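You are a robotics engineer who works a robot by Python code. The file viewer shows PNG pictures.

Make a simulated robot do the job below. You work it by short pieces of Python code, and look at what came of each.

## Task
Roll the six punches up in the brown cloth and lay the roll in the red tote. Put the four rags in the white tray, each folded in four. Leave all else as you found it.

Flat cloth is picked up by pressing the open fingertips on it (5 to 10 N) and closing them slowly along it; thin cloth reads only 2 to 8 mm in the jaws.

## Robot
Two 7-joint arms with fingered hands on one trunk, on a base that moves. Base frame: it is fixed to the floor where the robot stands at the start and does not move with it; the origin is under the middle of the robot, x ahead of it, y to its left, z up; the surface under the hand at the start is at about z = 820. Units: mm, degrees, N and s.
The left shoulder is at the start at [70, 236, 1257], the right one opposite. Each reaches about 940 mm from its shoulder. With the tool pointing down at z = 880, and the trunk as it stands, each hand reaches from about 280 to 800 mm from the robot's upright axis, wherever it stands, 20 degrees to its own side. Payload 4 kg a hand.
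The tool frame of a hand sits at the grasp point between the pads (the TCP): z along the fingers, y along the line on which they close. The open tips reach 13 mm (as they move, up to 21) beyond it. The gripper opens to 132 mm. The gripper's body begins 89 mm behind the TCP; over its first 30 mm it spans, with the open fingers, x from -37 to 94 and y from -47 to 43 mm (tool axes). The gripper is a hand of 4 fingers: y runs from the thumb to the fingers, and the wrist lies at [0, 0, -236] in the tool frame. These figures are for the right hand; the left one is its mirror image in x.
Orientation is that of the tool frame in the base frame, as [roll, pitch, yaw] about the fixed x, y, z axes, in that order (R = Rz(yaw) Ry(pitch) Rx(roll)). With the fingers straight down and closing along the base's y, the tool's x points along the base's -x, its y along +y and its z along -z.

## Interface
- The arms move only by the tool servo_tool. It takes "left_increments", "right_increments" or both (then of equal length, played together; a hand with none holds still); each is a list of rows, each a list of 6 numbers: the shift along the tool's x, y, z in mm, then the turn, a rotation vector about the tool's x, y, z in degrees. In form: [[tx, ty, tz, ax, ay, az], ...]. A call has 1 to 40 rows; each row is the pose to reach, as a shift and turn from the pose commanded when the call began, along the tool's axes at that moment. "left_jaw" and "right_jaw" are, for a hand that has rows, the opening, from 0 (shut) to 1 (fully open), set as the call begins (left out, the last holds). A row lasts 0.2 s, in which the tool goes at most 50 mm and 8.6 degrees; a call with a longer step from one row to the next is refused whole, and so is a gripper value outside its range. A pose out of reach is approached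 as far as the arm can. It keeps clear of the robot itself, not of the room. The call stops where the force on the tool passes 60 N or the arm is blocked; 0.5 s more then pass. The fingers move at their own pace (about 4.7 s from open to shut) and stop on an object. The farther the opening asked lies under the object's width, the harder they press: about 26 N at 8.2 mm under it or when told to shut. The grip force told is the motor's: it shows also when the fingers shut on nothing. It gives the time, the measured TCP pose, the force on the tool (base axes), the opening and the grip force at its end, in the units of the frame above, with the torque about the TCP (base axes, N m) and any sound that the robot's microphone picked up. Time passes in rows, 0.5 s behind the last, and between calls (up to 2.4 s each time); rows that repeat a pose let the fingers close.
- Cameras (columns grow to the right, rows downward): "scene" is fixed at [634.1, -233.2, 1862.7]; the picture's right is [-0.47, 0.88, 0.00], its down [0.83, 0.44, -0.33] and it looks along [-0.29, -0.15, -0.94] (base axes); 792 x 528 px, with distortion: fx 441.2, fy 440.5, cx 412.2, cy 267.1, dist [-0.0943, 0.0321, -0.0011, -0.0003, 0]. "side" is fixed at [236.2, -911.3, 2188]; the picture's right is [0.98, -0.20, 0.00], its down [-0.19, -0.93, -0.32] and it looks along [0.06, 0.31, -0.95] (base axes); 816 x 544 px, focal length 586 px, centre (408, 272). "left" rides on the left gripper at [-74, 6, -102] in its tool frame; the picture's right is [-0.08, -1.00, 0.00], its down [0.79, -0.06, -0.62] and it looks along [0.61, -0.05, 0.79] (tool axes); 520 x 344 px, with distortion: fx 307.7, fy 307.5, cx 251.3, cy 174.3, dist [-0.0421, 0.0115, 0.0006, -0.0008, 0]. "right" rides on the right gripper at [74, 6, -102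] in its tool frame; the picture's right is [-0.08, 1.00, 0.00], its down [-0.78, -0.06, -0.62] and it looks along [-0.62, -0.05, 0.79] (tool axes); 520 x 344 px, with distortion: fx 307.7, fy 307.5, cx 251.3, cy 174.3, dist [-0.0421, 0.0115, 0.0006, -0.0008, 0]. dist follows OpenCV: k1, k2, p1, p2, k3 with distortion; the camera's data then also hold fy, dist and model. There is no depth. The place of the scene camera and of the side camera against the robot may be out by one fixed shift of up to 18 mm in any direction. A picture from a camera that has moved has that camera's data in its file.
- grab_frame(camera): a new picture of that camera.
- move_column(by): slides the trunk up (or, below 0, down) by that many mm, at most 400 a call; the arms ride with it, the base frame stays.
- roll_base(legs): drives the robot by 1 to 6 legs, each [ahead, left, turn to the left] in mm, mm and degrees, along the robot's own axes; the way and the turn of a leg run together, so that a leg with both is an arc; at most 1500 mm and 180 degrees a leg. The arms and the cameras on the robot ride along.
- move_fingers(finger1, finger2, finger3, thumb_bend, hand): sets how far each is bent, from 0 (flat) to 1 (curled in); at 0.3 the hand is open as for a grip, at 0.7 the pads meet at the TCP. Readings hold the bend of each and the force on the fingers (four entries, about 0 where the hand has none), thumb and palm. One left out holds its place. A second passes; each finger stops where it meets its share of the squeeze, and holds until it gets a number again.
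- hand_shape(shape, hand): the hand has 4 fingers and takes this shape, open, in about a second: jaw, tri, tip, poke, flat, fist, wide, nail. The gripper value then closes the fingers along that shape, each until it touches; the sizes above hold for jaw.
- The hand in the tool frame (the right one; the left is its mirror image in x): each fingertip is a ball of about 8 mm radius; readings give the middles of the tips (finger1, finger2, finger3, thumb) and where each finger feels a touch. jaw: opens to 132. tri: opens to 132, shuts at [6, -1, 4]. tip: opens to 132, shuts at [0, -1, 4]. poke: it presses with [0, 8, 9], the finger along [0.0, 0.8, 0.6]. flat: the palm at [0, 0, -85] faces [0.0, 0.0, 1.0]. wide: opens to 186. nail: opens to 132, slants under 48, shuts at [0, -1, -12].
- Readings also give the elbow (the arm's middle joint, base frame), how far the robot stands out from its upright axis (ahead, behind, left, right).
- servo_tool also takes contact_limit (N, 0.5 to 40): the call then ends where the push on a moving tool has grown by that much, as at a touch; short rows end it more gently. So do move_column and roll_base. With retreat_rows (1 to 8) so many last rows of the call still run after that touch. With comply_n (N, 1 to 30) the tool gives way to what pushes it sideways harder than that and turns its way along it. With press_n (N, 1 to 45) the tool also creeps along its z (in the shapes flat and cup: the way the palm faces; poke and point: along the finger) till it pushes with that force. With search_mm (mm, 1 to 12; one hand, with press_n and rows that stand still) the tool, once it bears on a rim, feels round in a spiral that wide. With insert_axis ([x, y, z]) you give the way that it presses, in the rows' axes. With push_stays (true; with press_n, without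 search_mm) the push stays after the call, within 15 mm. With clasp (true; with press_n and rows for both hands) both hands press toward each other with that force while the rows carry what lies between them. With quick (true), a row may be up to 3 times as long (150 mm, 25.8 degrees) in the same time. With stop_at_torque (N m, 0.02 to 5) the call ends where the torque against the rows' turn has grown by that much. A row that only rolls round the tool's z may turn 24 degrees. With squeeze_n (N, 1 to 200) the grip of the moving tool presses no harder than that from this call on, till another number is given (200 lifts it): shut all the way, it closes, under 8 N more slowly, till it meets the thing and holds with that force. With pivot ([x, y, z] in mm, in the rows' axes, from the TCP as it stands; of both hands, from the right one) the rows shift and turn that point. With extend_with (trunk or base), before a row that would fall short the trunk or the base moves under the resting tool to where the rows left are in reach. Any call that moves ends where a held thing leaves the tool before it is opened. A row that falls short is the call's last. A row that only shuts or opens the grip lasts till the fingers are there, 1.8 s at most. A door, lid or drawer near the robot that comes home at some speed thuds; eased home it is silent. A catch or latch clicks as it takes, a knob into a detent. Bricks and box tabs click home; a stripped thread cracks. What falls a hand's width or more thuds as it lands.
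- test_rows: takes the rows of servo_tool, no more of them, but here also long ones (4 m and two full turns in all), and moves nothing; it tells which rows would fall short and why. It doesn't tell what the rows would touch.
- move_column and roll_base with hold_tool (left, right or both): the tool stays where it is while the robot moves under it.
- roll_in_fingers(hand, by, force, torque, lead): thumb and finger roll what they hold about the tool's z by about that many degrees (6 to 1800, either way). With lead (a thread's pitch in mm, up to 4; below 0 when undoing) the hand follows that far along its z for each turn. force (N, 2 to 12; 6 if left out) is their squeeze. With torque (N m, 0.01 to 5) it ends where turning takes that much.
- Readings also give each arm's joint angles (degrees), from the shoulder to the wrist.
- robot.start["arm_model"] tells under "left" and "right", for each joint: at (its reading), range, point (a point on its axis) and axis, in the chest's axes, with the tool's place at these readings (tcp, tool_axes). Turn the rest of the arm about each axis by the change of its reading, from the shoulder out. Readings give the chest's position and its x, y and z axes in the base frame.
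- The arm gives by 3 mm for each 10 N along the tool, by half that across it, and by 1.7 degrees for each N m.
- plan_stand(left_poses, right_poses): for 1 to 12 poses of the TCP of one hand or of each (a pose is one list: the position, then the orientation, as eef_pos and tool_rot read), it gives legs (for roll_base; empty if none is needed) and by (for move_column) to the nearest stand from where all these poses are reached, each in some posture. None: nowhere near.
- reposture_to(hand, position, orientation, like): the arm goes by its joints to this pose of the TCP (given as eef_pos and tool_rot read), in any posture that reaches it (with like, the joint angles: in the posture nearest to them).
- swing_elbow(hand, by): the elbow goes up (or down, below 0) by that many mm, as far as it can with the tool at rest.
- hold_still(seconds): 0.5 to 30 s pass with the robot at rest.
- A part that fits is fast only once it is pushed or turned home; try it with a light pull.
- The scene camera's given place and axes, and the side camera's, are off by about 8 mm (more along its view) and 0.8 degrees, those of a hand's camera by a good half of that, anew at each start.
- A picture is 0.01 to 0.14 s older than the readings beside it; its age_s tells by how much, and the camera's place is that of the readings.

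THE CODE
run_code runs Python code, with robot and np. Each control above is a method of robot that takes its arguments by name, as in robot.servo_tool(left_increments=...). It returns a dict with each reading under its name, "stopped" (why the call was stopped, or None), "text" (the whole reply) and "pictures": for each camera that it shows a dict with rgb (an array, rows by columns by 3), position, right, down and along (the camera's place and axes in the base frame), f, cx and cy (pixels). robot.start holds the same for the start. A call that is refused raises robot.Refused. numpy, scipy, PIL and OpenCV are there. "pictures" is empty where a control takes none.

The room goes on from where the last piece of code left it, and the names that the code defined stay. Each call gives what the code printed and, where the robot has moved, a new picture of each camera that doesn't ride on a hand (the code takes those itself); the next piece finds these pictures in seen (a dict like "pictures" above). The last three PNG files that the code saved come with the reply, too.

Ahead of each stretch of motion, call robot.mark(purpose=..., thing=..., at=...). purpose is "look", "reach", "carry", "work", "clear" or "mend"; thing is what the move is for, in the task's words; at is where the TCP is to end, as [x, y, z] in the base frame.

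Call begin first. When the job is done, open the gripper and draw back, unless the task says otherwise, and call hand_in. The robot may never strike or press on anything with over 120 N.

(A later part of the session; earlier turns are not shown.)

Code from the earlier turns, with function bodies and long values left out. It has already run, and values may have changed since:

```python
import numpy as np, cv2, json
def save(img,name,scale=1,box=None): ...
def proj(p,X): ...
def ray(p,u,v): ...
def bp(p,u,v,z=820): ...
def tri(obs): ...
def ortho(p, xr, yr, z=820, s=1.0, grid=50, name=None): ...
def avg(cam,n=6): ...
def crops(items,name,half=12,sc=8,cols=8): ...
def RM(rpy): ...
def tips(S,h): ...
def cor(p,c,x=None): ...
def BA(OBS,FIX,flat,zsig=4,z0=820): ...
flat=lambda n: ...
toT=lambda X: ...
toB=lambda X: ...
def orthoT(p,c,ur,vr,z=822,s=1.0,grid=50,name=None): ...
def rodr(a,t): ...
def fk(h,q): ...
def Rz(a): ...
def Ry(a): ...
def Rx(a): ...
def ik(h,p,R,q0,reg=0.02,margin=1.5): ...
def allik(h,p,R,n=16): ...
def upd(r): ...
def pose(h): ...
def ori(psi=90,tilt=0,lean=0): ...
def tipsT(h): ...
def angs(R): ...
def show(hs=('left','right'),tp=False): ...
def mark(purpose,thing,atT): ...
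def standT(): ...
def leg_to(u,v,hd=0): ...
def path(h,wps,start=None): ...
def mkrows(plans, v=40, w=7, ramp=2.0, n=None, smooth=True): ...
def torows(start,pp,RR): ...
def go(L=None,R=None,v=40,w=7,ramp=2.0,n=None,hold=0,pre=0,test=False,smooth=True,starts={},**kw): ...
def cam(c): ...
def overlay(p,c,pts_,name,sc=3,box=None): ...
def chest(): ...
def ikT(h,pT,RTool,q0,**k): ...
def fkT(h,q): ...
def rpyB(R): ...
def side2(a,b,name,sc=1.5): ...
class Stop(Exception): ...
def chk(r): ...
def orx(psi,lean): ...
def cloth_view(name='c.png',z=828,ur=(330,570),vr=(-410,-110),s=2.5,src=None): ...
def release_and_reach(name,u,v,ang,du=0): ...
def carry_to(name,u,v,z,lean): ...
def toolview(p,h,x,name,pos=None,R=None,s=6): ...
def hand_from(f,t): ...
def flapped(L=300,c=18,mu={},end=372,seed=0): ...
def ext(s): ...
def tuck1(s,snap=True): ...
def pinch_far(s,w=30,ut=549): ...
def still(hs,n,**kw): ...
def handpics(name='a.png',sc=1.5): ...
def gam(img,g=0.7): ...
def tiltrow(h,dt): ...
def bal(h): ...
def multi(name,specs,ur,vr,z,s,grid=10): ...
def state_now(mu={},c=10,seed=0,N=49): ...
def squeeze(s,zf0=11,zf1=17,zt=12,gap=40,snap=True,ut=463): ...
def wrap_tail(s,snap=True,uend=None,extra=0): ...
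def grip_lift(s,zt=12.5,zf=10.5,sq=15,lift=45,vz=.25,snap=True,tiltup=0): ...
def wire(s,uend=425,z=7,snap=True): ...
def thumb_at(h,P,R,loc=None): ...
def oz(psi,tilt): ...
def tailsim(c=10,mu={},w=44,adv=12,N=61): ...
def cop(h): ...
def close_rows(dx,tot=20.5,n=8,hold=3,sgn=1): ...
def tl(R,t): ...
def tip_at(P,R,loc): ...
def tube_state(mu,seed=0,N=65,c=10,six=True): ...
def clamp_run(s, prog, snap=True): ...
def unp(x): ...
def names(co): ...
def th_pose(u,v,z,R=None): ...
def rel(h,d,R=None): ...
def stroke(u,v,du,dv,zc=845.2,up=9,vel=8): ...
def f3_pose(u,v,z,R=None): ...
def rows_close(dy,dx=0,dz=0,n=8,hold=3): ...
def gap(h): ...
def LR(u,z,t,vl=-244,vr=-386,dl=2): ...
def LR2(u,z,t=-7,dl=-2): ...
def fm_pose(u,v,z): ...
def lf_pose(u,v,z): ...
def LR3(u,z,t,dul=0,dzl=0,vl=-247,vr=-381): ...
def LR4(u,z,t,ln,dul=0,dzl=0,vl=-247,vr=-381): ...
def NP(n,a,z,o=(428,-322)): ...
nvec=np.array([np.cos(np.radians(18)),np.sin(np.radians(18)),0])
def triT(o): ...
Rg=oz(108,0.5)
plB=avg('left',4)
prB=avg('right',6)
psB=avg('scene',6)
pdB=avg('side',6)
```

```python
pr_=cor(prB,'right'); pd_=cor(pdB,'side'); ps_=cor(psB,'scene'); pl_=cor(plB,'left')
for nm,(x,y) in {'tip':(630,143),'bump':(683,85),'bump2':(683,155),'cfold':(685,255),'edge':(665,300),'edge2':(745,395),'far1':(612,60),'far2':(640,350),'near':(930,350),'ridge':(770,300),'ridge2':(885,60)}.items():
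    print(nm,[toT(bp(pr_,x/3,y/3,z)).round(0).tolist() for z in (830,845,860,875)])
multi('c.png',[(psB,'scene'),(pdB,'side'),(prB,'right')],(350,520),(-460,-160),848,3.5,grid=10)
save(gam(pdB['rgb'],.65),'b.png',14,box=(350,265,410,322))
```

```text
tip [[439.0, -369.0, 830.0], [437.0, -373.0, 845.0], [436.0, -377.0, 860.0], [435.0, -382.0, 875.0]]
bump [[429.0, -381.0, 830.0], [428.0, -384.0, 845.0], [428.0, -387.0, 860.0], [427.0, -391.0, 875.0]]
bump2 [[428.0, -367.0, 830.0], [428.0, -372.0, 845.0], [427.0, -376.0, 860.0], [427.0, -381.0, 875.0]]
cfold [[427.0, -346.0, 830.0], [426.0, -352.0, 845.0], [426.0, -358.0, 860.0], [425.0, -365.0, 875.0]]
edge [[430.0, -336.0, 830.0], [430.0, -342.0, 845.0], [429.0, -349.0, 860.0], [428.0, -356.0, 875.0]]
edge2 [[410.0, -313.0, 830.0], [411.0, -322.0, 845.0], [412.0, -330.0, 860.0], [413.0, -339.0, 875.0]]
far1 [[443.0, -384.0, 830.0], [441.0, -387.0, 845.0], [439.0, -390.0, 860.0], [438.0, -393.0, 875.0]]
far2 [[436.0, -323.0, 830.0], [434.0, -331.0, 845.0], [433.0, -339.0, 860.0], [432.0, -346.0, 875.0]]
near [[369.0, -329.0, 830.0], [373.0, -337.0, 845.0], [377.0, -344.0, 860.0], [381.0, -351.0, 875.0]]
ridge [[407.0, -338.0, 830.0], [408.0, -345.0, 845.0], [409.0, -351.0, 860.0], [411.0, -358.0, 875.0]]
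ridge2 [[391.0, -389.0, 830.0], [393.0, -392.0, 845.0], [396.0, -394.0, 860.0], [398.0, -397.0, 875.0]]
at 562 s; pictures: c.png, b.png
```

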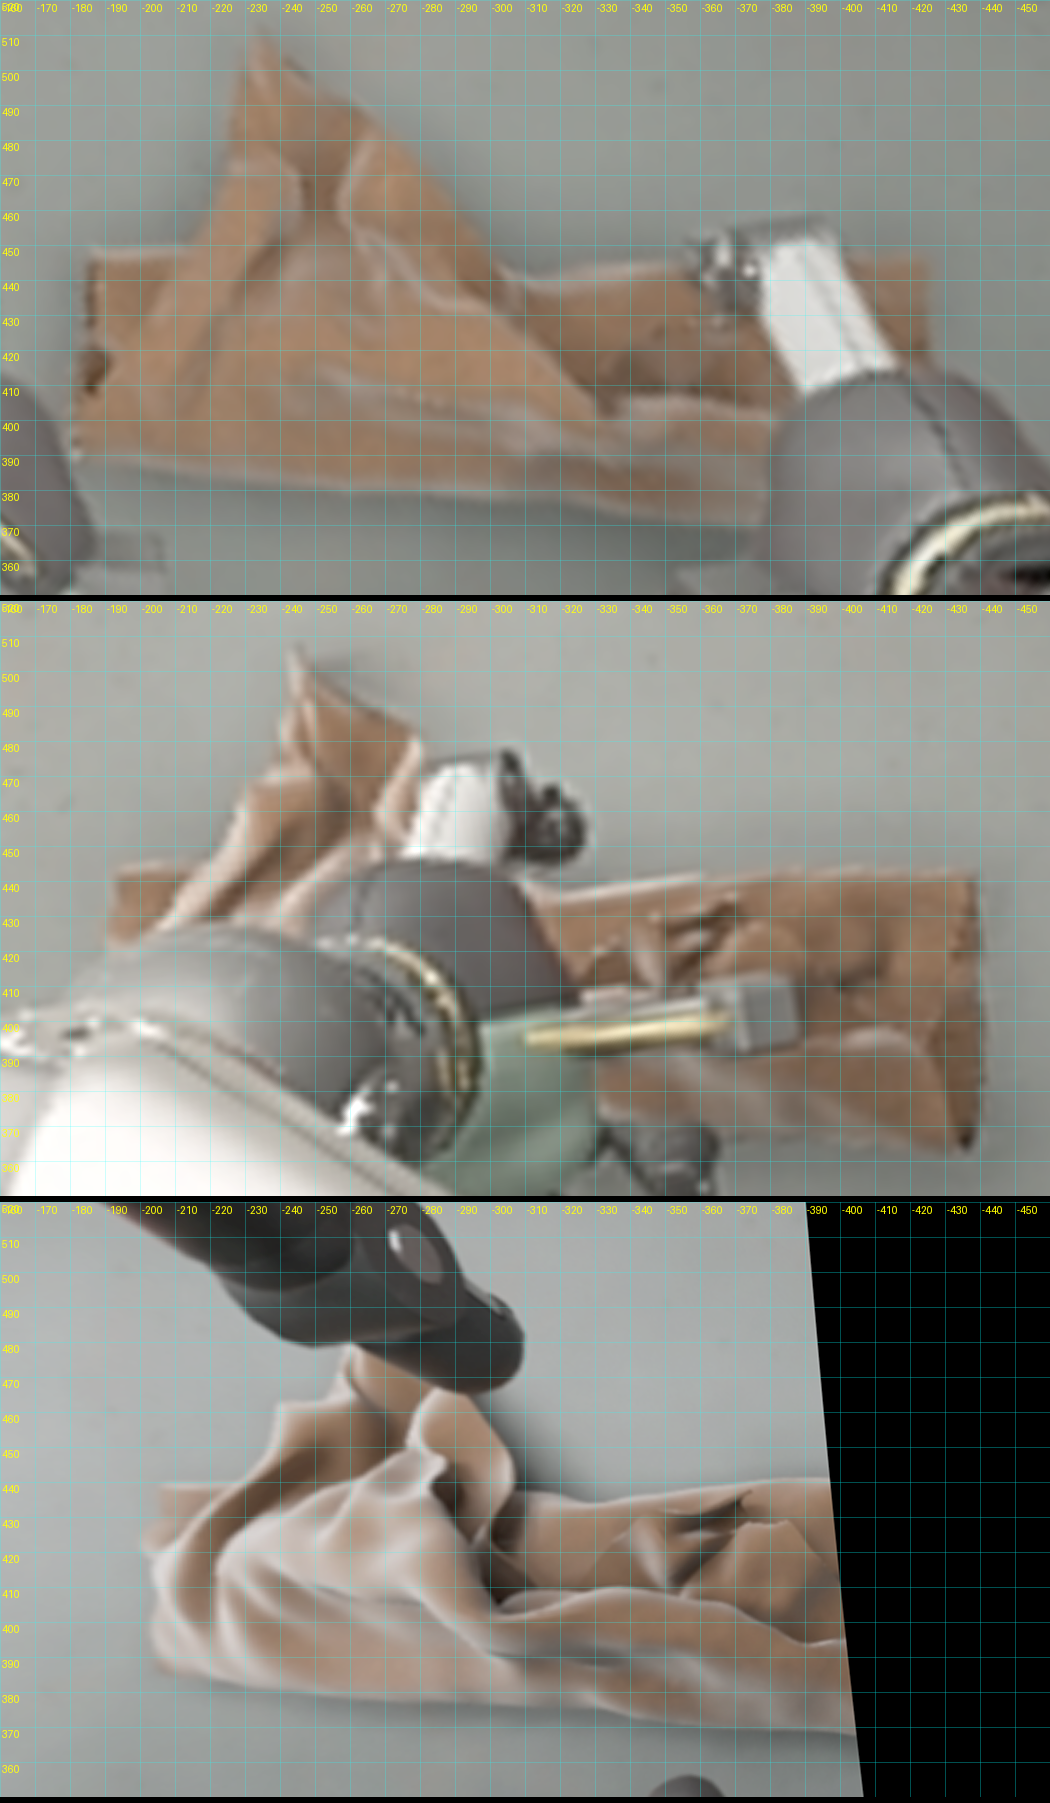

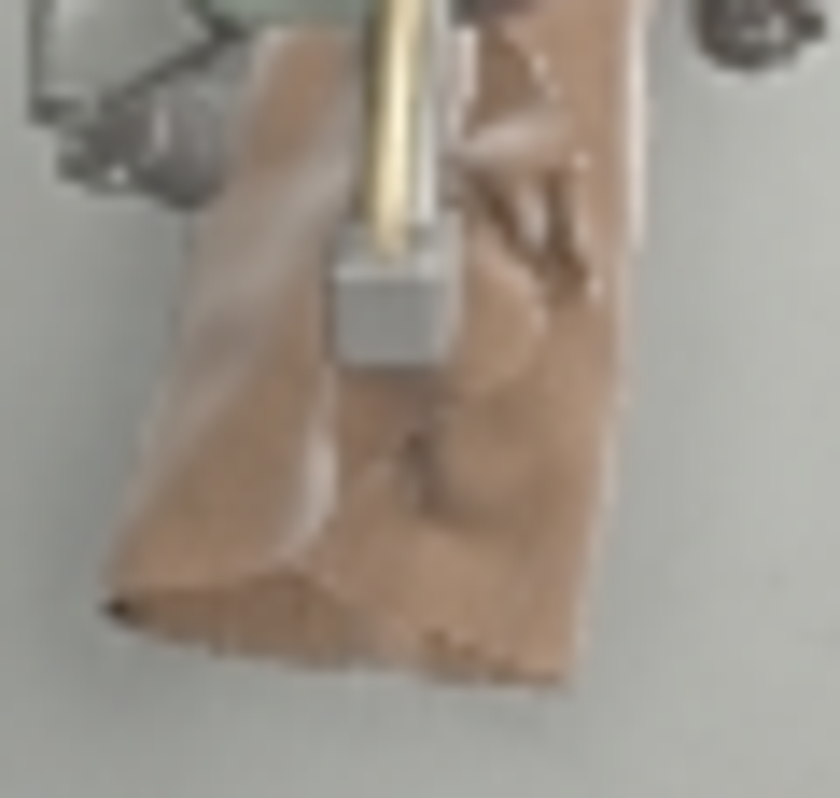

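```python
Rr=tl(oz(180,0),18)
P=tip_at((428,-366,872),Rr,(0,0,4.6)); print(P)
mark('reach','brown cloth',P-np.array([0,0,16]))
wp=[((440,-366,915),tl(oz(165,0),12)),(P,Rr)]
go(R=wp,test=True)
r=chk(go(R=wp,v=25,right_jaw=0.33))
show(['right'],True)
prB=avg('right',6); plB=avg('left',4)
save(gam(prB['rgb'],.7),'a.png',3)
save(gam(plB['rgb'],.7),'b.png',6,box=(170,140,370,330))
```

```text
[ 429.42147817 -366.          876.37485997]
14 rows: every row is in reach
right fingertips at the last pose, as now bent (base frame): [[284.0, -540.0, 865.0], [263.0, -532.0, 872.0], [243.0, -525.0, 879.0], [295.0, -446.0, 874.0]]
right T [ 429.8 -366.6  876.8] psi,tilt,lean [180.   18.    0.1] F [0.  1.1 0.7] w 43.2 g 0.1 ff [0.0, 0.0, 0.1, 0.0, 0.0, 0.0] q [ 101.   10. -128.   74.  -66.   36. -118.]
   tips [[23.1, 29.9, 4.4], [0.2, 30.1, 5.7], [-23.5, 30.5, 5.2], [-0.3, -30.0, 4.0]] bend [0.57, 0.57, 0.57, 0.57] T [[450.4, -396.5, 865.4], [428.2, -396.7, 871.3], [405.8, -397.1, 879.1], [428.3, -336.6, 873.1]]
t 565.7 stopped None []
at 566 s; pictures: scene, side, a.png, b.png
```

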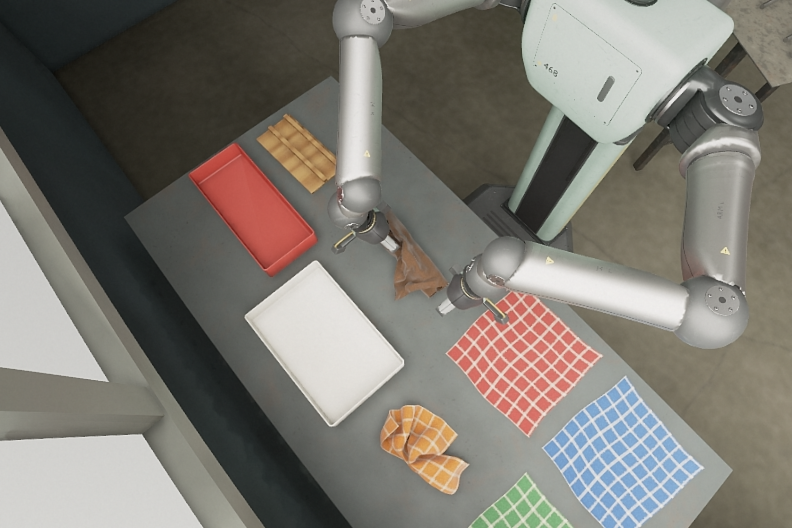

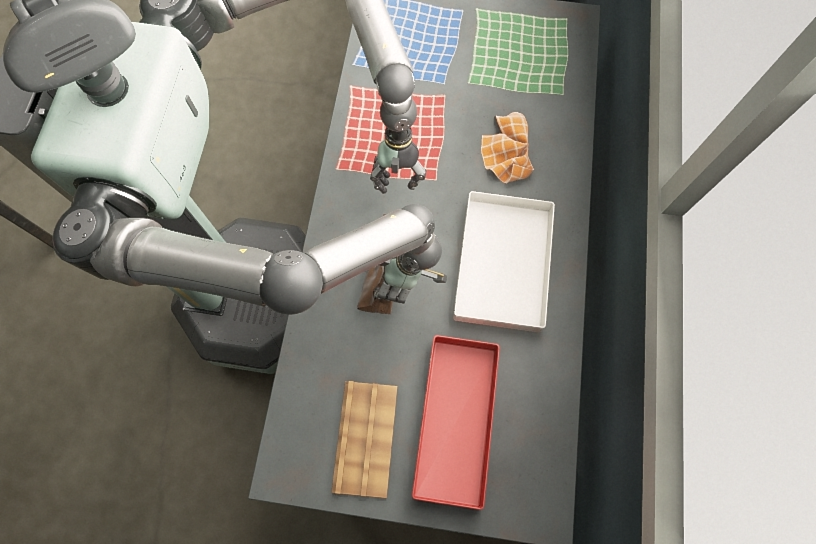

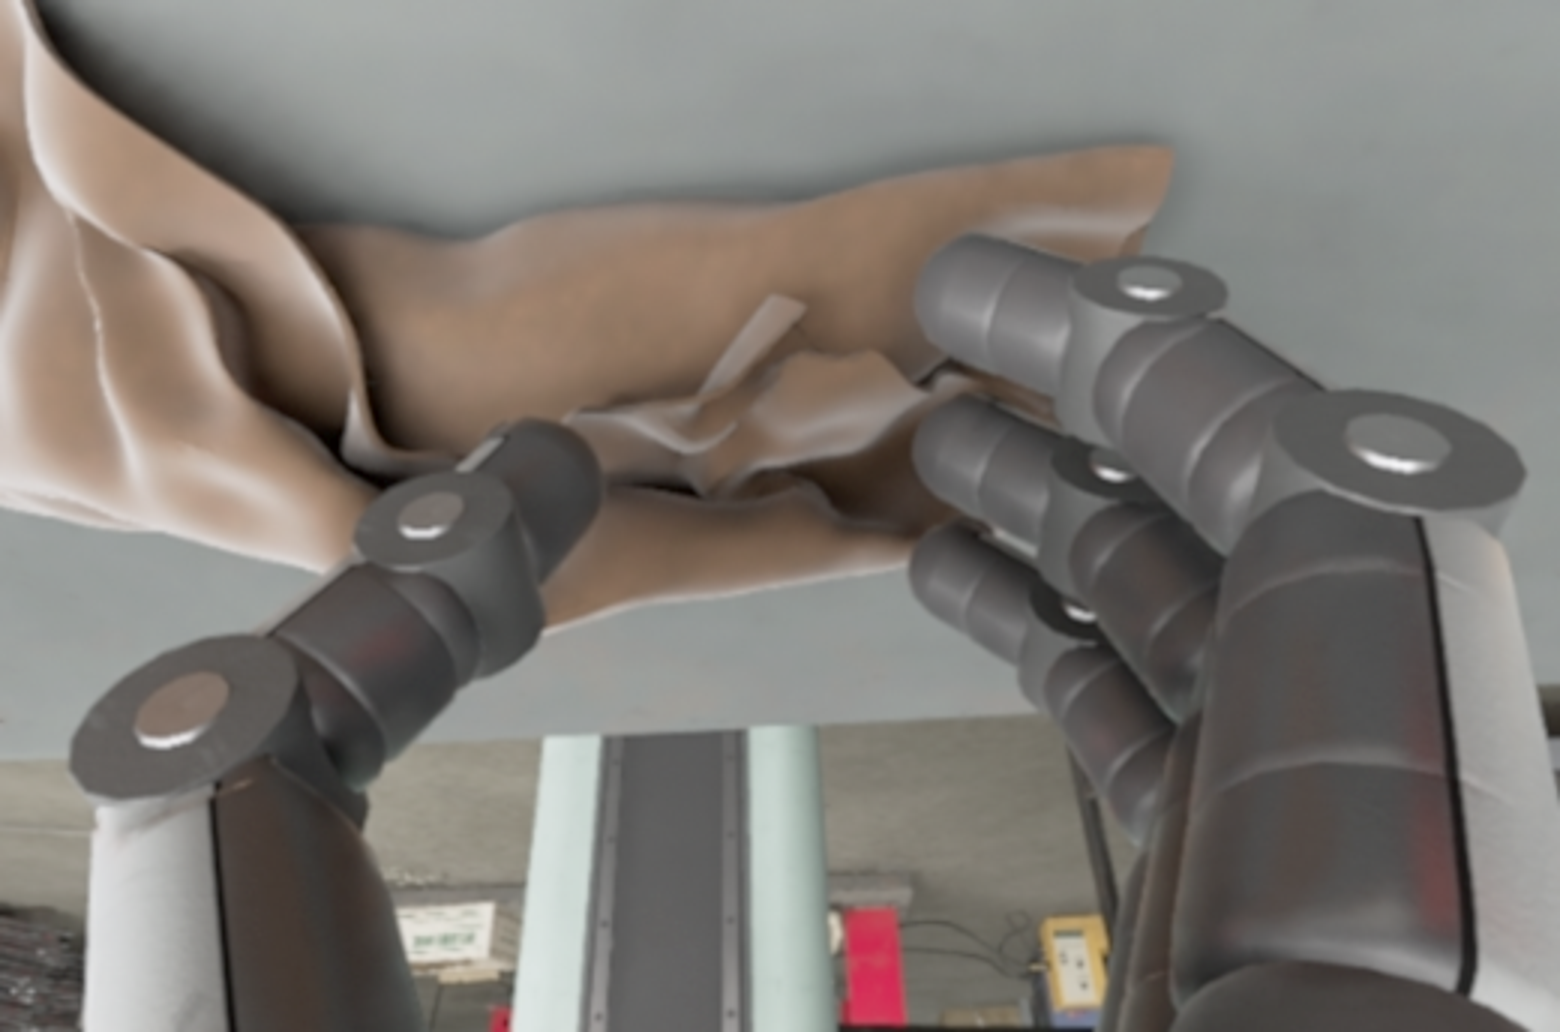

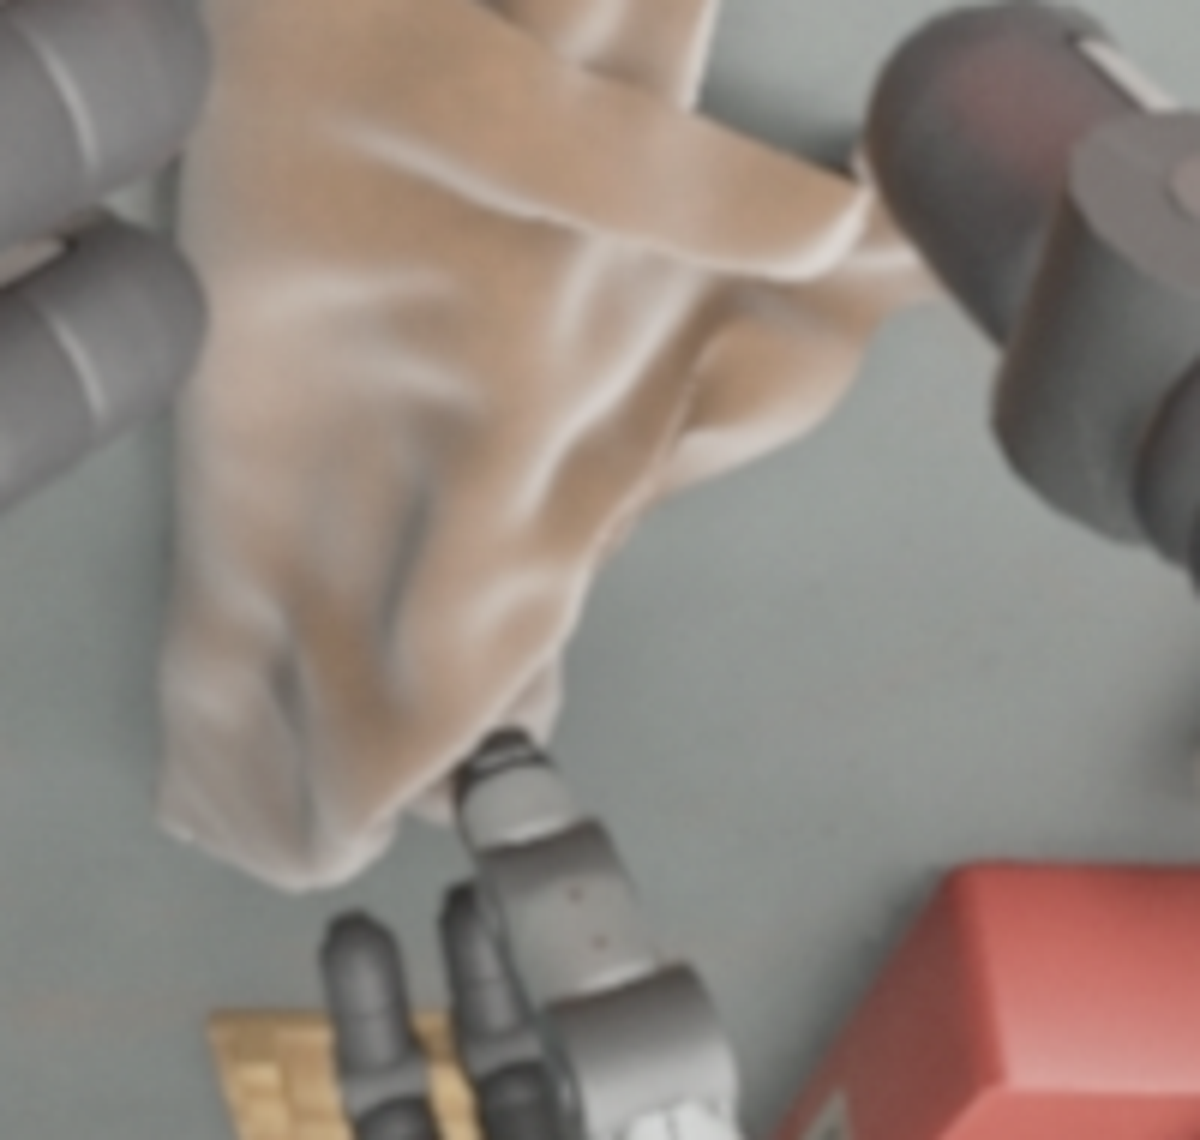

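```python
pr2=cor(prB,'right')
for nm,(a,b) in {'tip':((630,143),(770,295)),'bump':((683,85),(880,352)),'bump2':((683,155),(795,355)),'cfold':((685,255),(690,450)),'edge':((665,300),(575,412)),'inner':((778,265),(705,492))}.items():
    print(nm,triT([(pr_,a[0]/3,a[1]/3),(pr2,b[0]/3,b[1]/3)]))
```

```text
tip (array([ 437. , -371.6,  846.1]), array([1.7, 1.7]))
bump (array([ 428.2, -385.9,  851.8]), array([0.4, 0.4]))
bump2 (array([ 427.4, -373.3,  850.3]), array([0., 0.]))
cfold (array([ 425.3, -358.5,  865.3]), array([1.9, 1.9]))
edge (array([ 428.8, -343.7,  858.1]), array([4.4, 4.4]))
inner (array([ 408.7, -357.9,  861.5]), array([0.9, 0.9]))
at 566 s; pictures: none, as the robot has not moved
```

```python
P=tip_at((425,-368,852),Rr,(0,0,4.6))
mark('reach','brown cloth',P)
r=go(R=[(P,Rr)],v=5,contact_limit=1.5)
show(['right'],True)
handpics('b.png',1.5)
r=chk(still(['right'],9,right_jaw=0,squeeze_n=9))
show(['right'],True); print(gap('right'))
prB=avg('right',4)
save(gam(prB['rgb'],.7),'a.png',3)
```

```text
right T [ 426.6 -367.8  859. ] psi,tilt,lean [179.9  18.    0.1] F [0.3 0.9 1.2] w 43.2 g 0.0 ff [0.0, 0.0, 0.0, 0.0, 0.4, 0.1] q [ 100.   10. -128.   74.  -65.   35. -117.]
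   tips [[23.1, 29.9, 4.4], [0.2, 30.1, 5.7], [-23.5, 30.5, 5.2], [-0.3, -31.2, 2.5]] bend [0.57, 0.57, 0.57, 0.57] T [[447.2, -397.8, 847.6], [425.0, -397.9, 853.5], [402.6, -398.3, 861.3], [425.6, -336.6, 856.8]]
t 567.6 stopped stopped in row 7 (right hand): the force on the tool changed by as much as was asked; the commanded pose now lies on the row's line, as far along as the tool got []
right T [ 426.8 -367.7  859.7] psi,tilt,lean [179.9  18.    0.1] F [0.7 1.2 2.2] w 0.0 g 9.0 ff [0.0, 0.0, 0.1, 0.1, 0.0, 0.0] q [ 100.   10. -128.   74.  -65.   35. -117.]
   tips [[23.1, -4.1, 2.8], [-0.4, 8.3, 6.8], [-23.3, -3.3, 3.8], [-0.6, -10.0, 4.5]] bend [0.75, 0.69, 0.75, 0.7] T [[447.9, -363.6, 849.9], [424.3, -376.0, 853.3], [403.4, -364.3, 863.3], [424.8, -357.7, 855.6]]
t 571.6 stopped None []
18.4
at 573 s; pictures: scene, side, b.png, a.png
```

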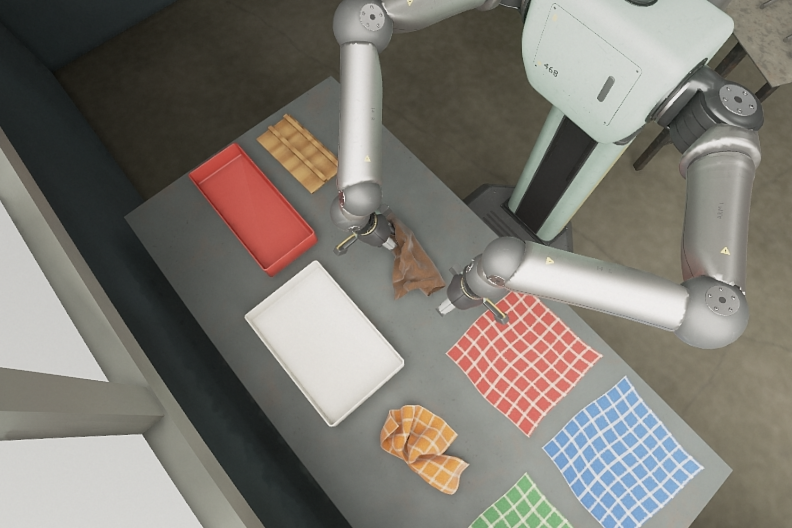

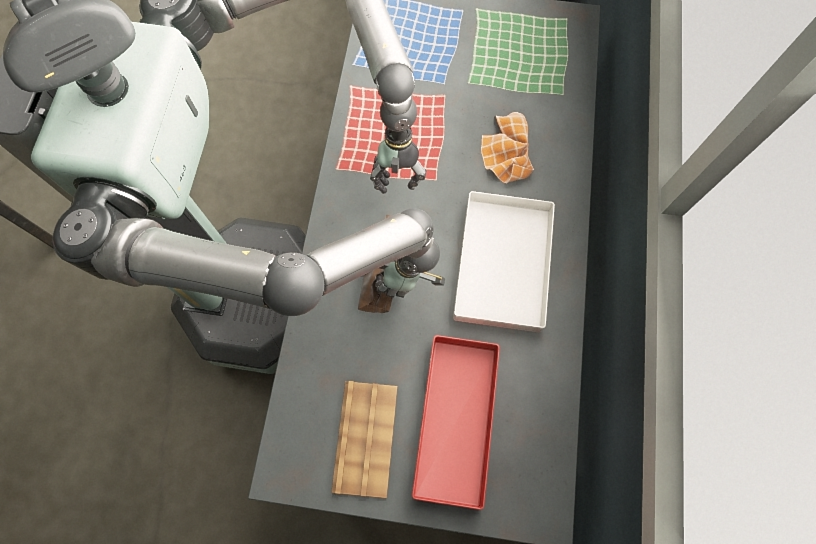

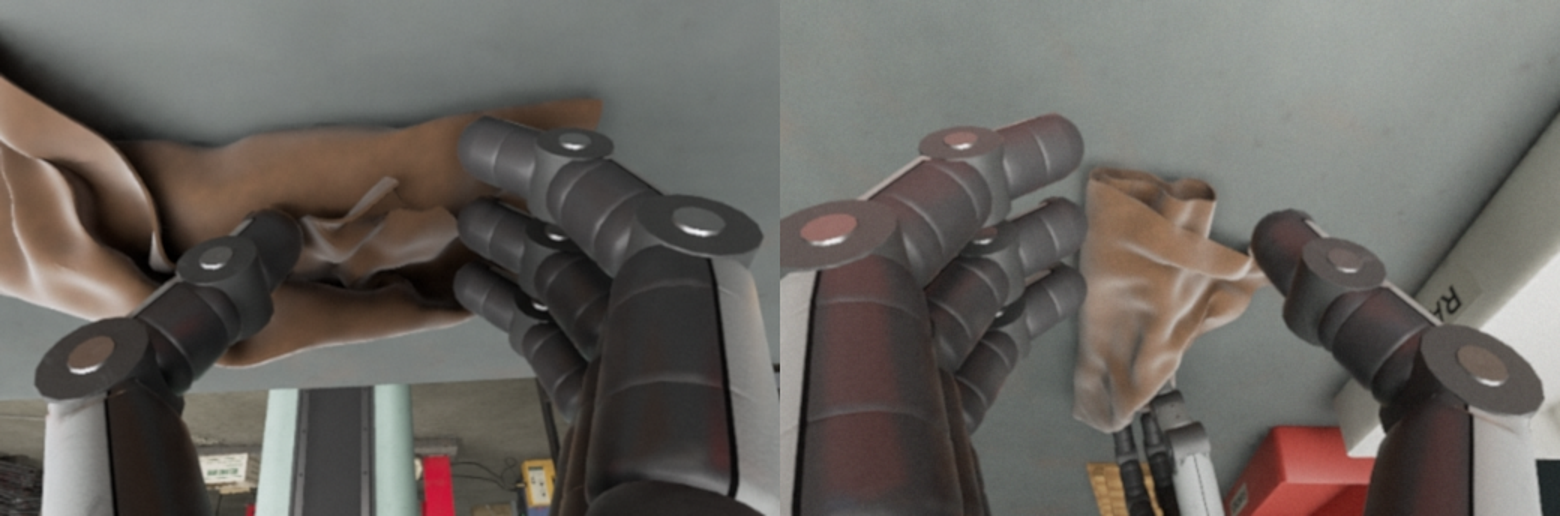

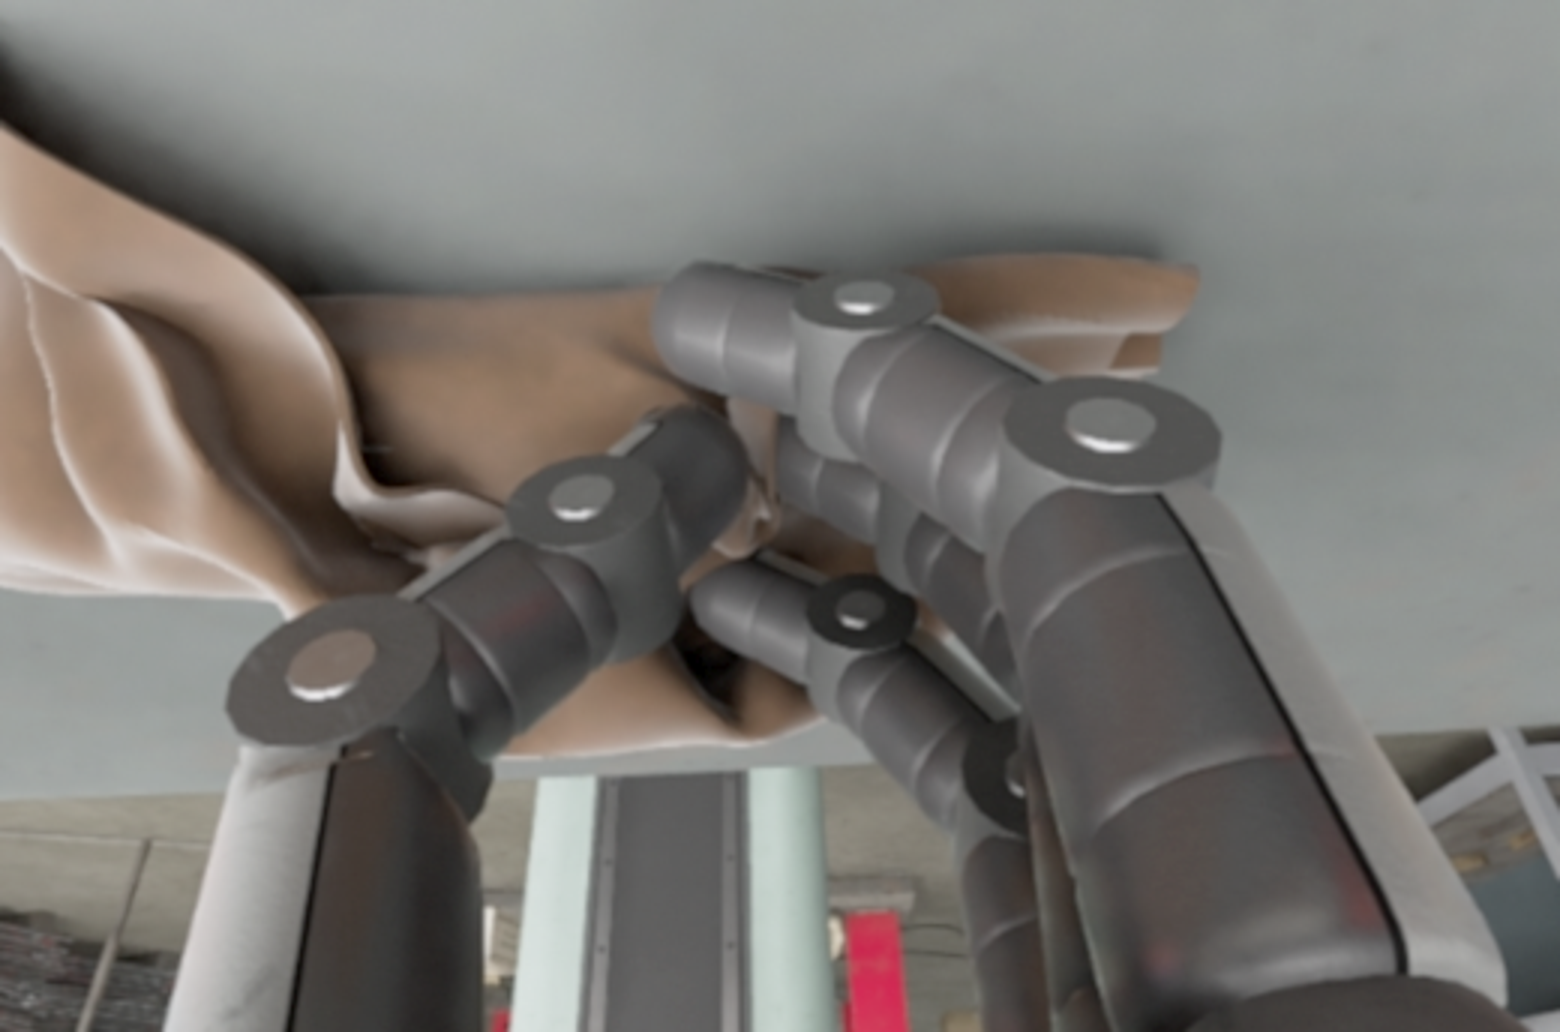

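```python
mark('work','brown cloth',(432,-374,882))
r=chk(go(R=[((432,-374,882),Rr)],v=6,hold=1,squeeze_n=11))
show(['right'],True); print(gap('right'))
prB=avg('right',4)
save(gam(prB['rgb'],.7),'a.png',3)
```

```text
right T [ 431.7 -373.8  881.1] psi,tilt,lean [179.9  18.3  -0.4] F [0.  0.9 0.6] w 0.0 g 10.6 ff [0.1, 0.0, 0.0, 0.0, 0.0, 0.0] q [ 102.   10. -129.   74.  -67.   37. -119.]
   tips [[23.2, -5.3, 2.0], [-0.4, 8.8, 8.3], [-23.2, -6.0, 2.7], [-0.3, -8.7, 3.1]] bend [0.75, 0.68, 0.75, 0.7] T [[453.1, -368.5, 871.9], [428.7, -382.6, 873.4], [408.9, -367.7, 885.8], [430.5, -365.1, 878.2]]
t 574.8 stopped None []
18.3
at 575 s; pictures: scene, side, a.png
```

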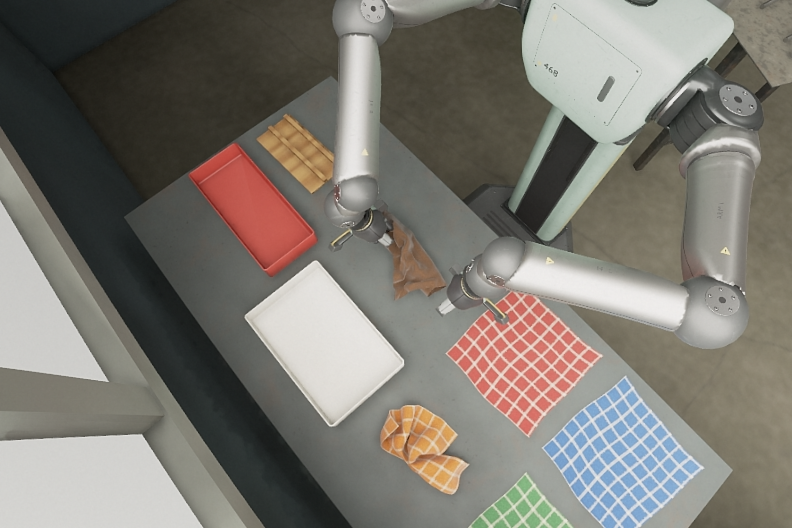

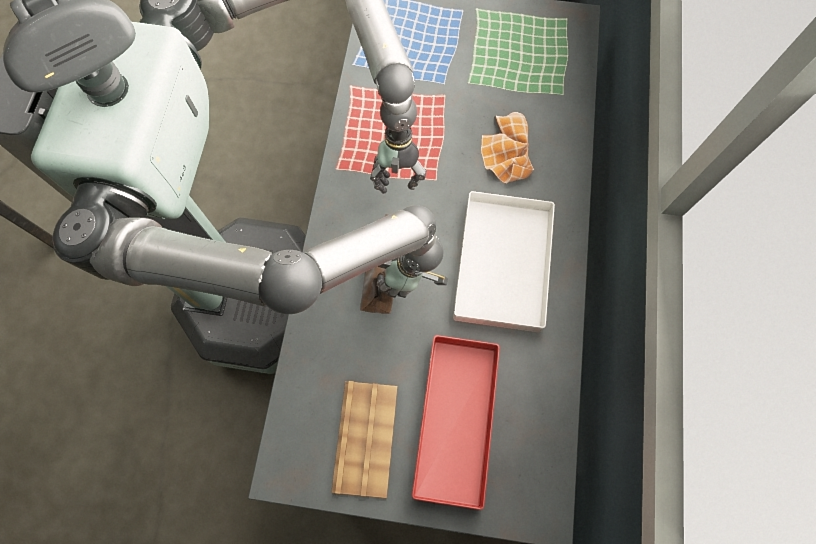

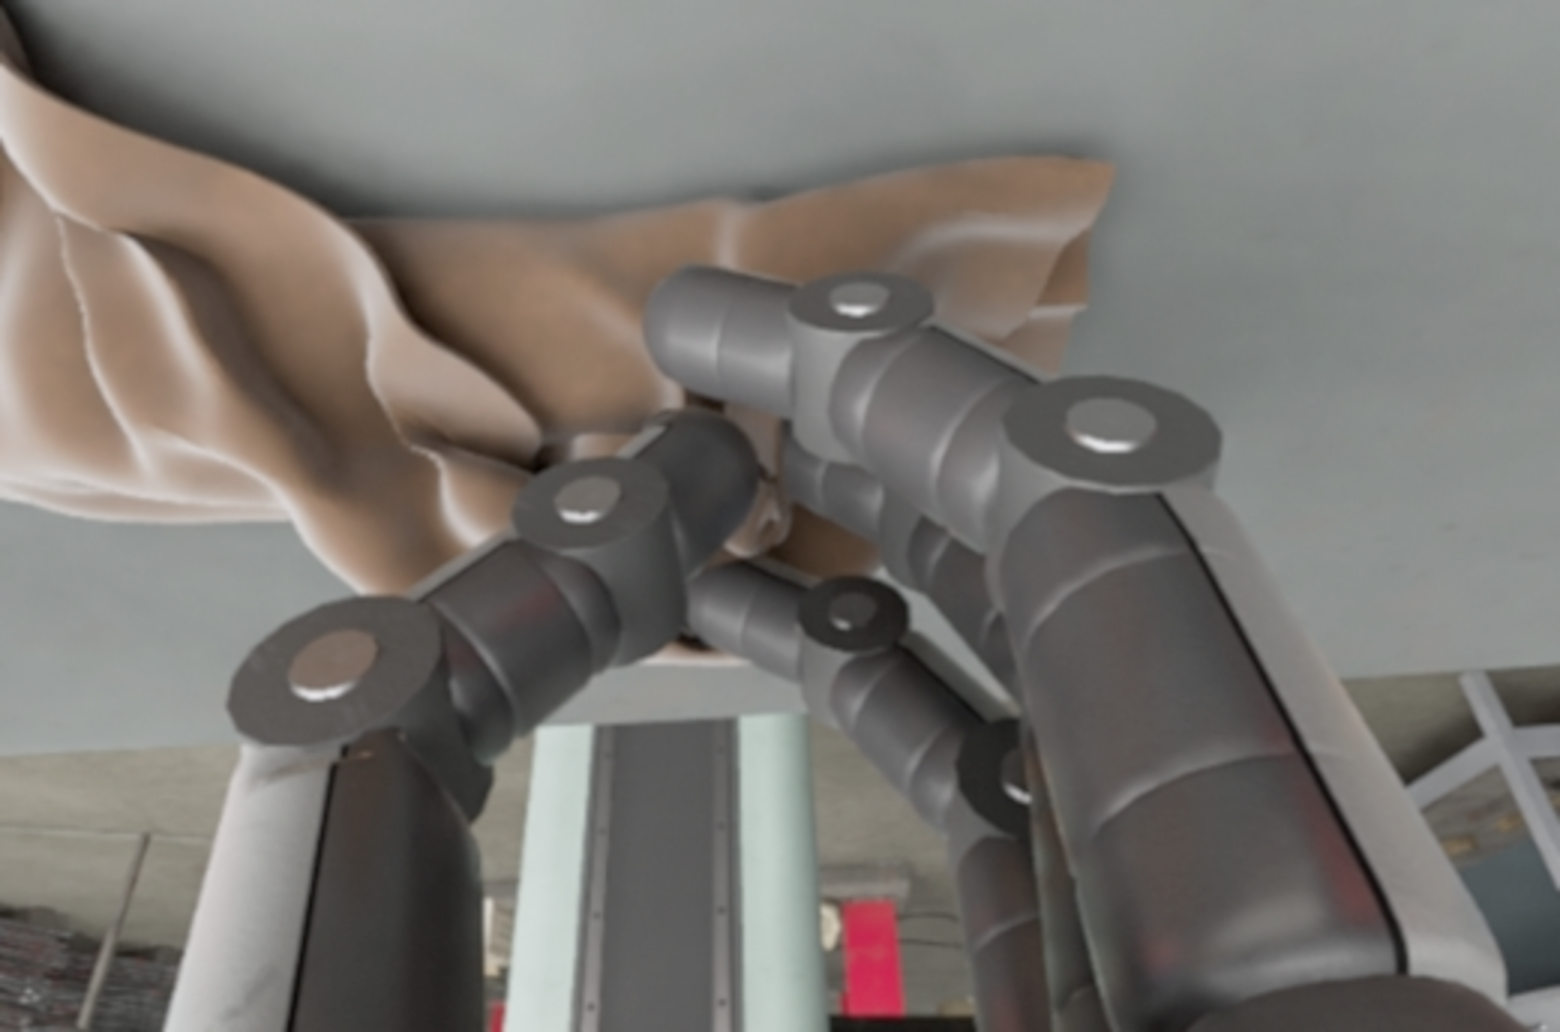

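```python
Rr2=Rx(10)@oz(180,0); Rl2=Rx(-6)@oz(0,0)
mark('work','brown cloth',(462,-412,895))
wr=[((442,-396,900),Rx(5)@tl(oz(180,0),10)),((464,-412,893),Rr2)]
wl=[((450,-190,915),Rx(-8)@oz(45,0)),((484,-243,872),Rl2)]
go(L=wl,R=wr,test=True)
r=chk(go(L=wl,R=wr,v=25,left_jaw=0.24))
show()
plB=avg('left',4); prB=avg('right',4); psB=avg('scene',4); pdB=avg('side',4)
handpics('a.png',1.6)
multi('c.png',[(plB,'left'),(prB,'right')],(380,540),(-460,-160),826,3.5,grid=10)
```

```text
15 rows: every row is in reach
left fingertips at the last pose, as now bent (base frame): [[405.0, -372.0, 864.0], [383.0, -365.0, 864.0], [362.0, -357.0, 864.0], [362.0, -423.0, 871.0]]
right fingertips at the last pose, as now bent (base frame): [[321.0, -548.0, 892.0], [295.0, -552.0, 884.0], [278.0, -532.0, 891.0], [300.0, -537.0, 892.0]]
left T [ 483.9 -243.4  872. ] psi,tilt,lean [-0.2  0.1 -5.8] F [-0.  -0.2  0.5] w 32.3 g 0.0 ff [0.0, 0.0, 0.0, 0.0, 0.1, 0.0] q [  98.    8. -119.   76.  -59.   16. -109.]
right T [ 463.9 -413.1  893.2] psi,tilt,lean [-179.7   -0.3   10.3] F [0.1 0.5 0.6] w 0.0 g 11.2 ff [0.0, 0.1, 0.0, 0.0, 0.0, 0.0] q [ 105.   31. -124.   94.  -53.   16. -117.]
t 579.0 stopped None []
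at 579 s; pictures: scene, side, a.png, c.png
```

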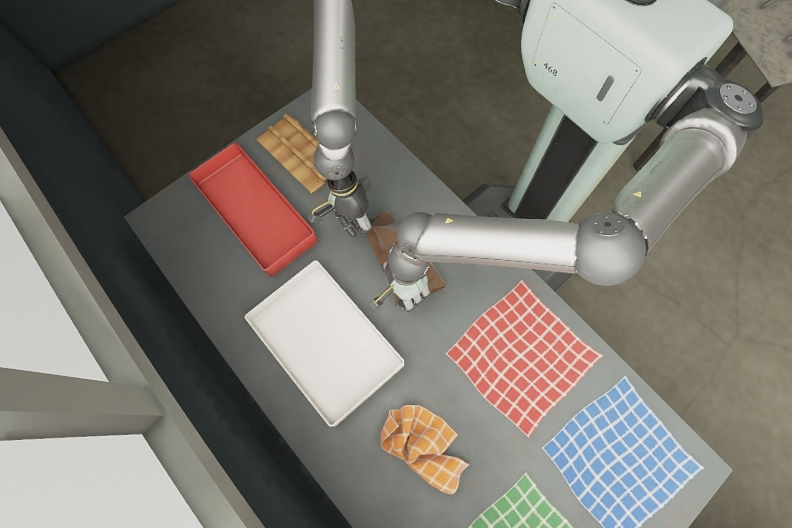

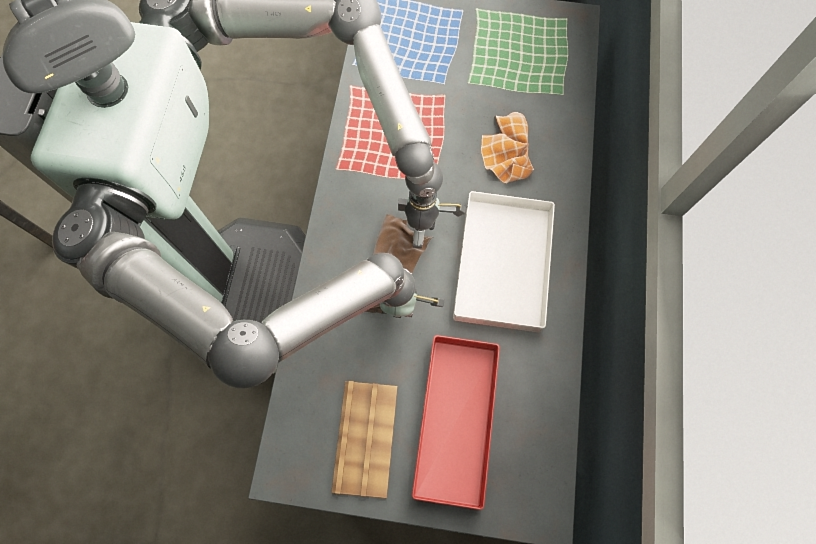

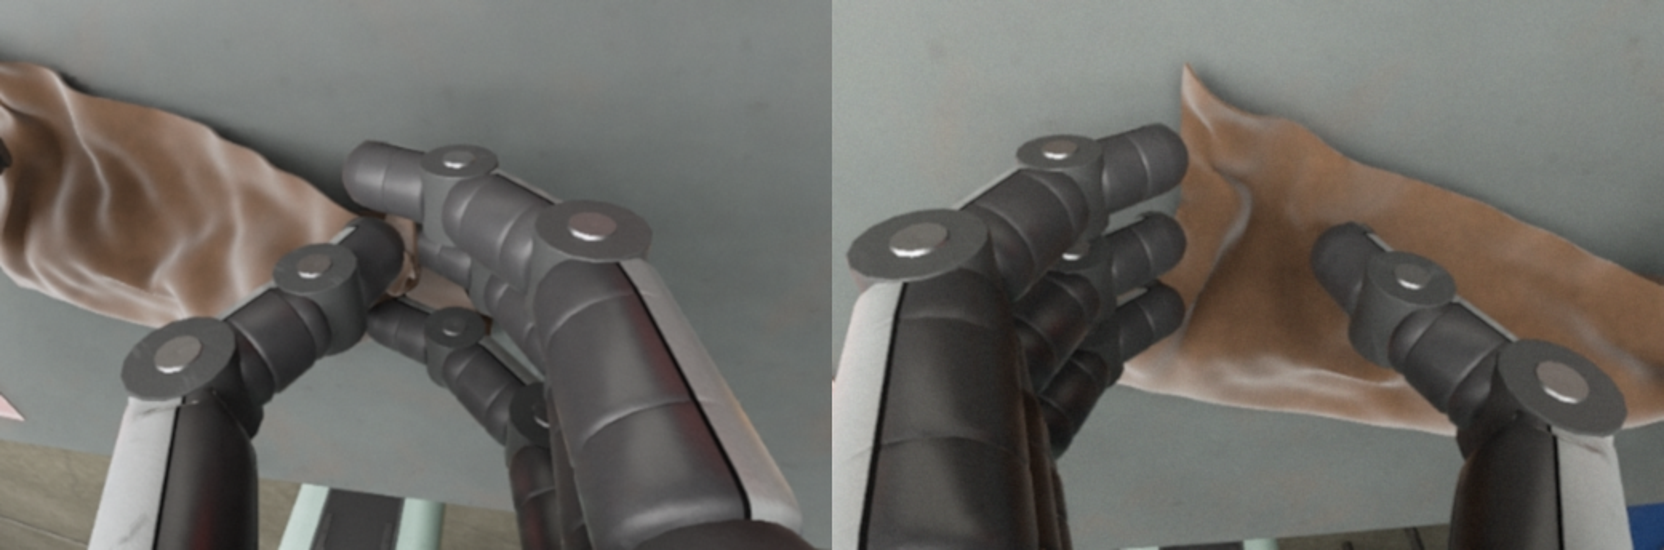

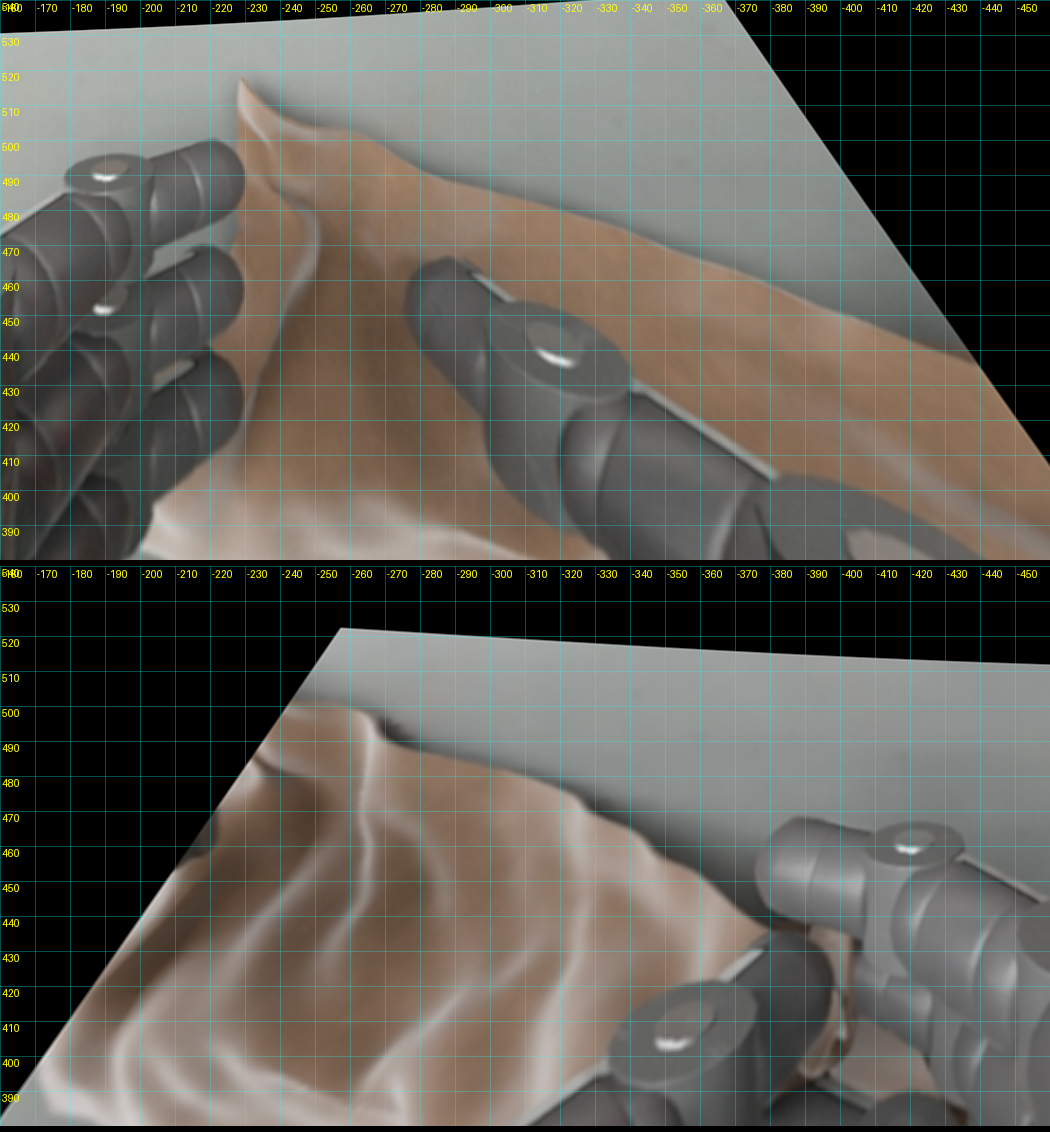

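```python
mark('reach','brown cloth',(482,-254,833))
r=chk(go(L=[((482,-254,850),oz(0,0)),((482,-254,834),oz(0,0))],v=10))
r=chk(still(['left'],4,press_n=8))
show(['left'],True)
r=chk(upd(robot.servo_tool(left_increments=rows_close(0,0.6,n=6,hold=3),left_jaw=0,press_n=8,squeeze_n=9)))
show(['left'],True); print(gap('left'))
handpics('a.png',1.6)
```

```text
left T [ 483.3 -254.   832. ] psi,tilt,lean [ 0.2  0.1 -0.1] F [-1.4  0.3  8.7] w 31.6 g 0.1 ff [0.1, 0.0, 0.0, 0.0, 0.1, 0.0] q [  94.    0. -122.   68.  -61.   16. -109.]
   tips [[-22.5, 23.8, 5.3], [0.2, 22.9, 5.1], [22.9, 22.7, 4.5], [-1.0, -25.0, 2.9]] bend [0.61, 0.61, 0.61, 0.6] T [[505.7, -230.1, 826.6], [483.0, -231.1, 826.9], [460.3, -231.4, 827.5], [484.4, -279.0, 829.1]]
t 582.0 stopped None []
left T [ 483.6 -255.   832.7] psi,tilt,lean [ 0.1 -0.5 -0.7] F [-0.1 -0.8  7.1] w 0.0 g 8.6 ff [0.0, 0.0, 0.0, 0.0, 0.0, 0.0] q [  94.    1. -122.   69.  -60.   15. -108.]
   tips [[-23.1, -0.3, 5.0], [-0.6, 5.1, 6.2], [23.5, 2.0, 4.8], [-0.1, -11.2, 3.8]] bend [0.73, 0.71, 0.72, 0.7] T [[506.7, -255.3, 827.9], [484.2, -249.9, 826.4], [460.1, -253.1, 827.7], [483.7, -266.2, 829.0]]
t 584.3 stopped None []
16.5
at 585 s; pictures: scene, side, a.png
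```

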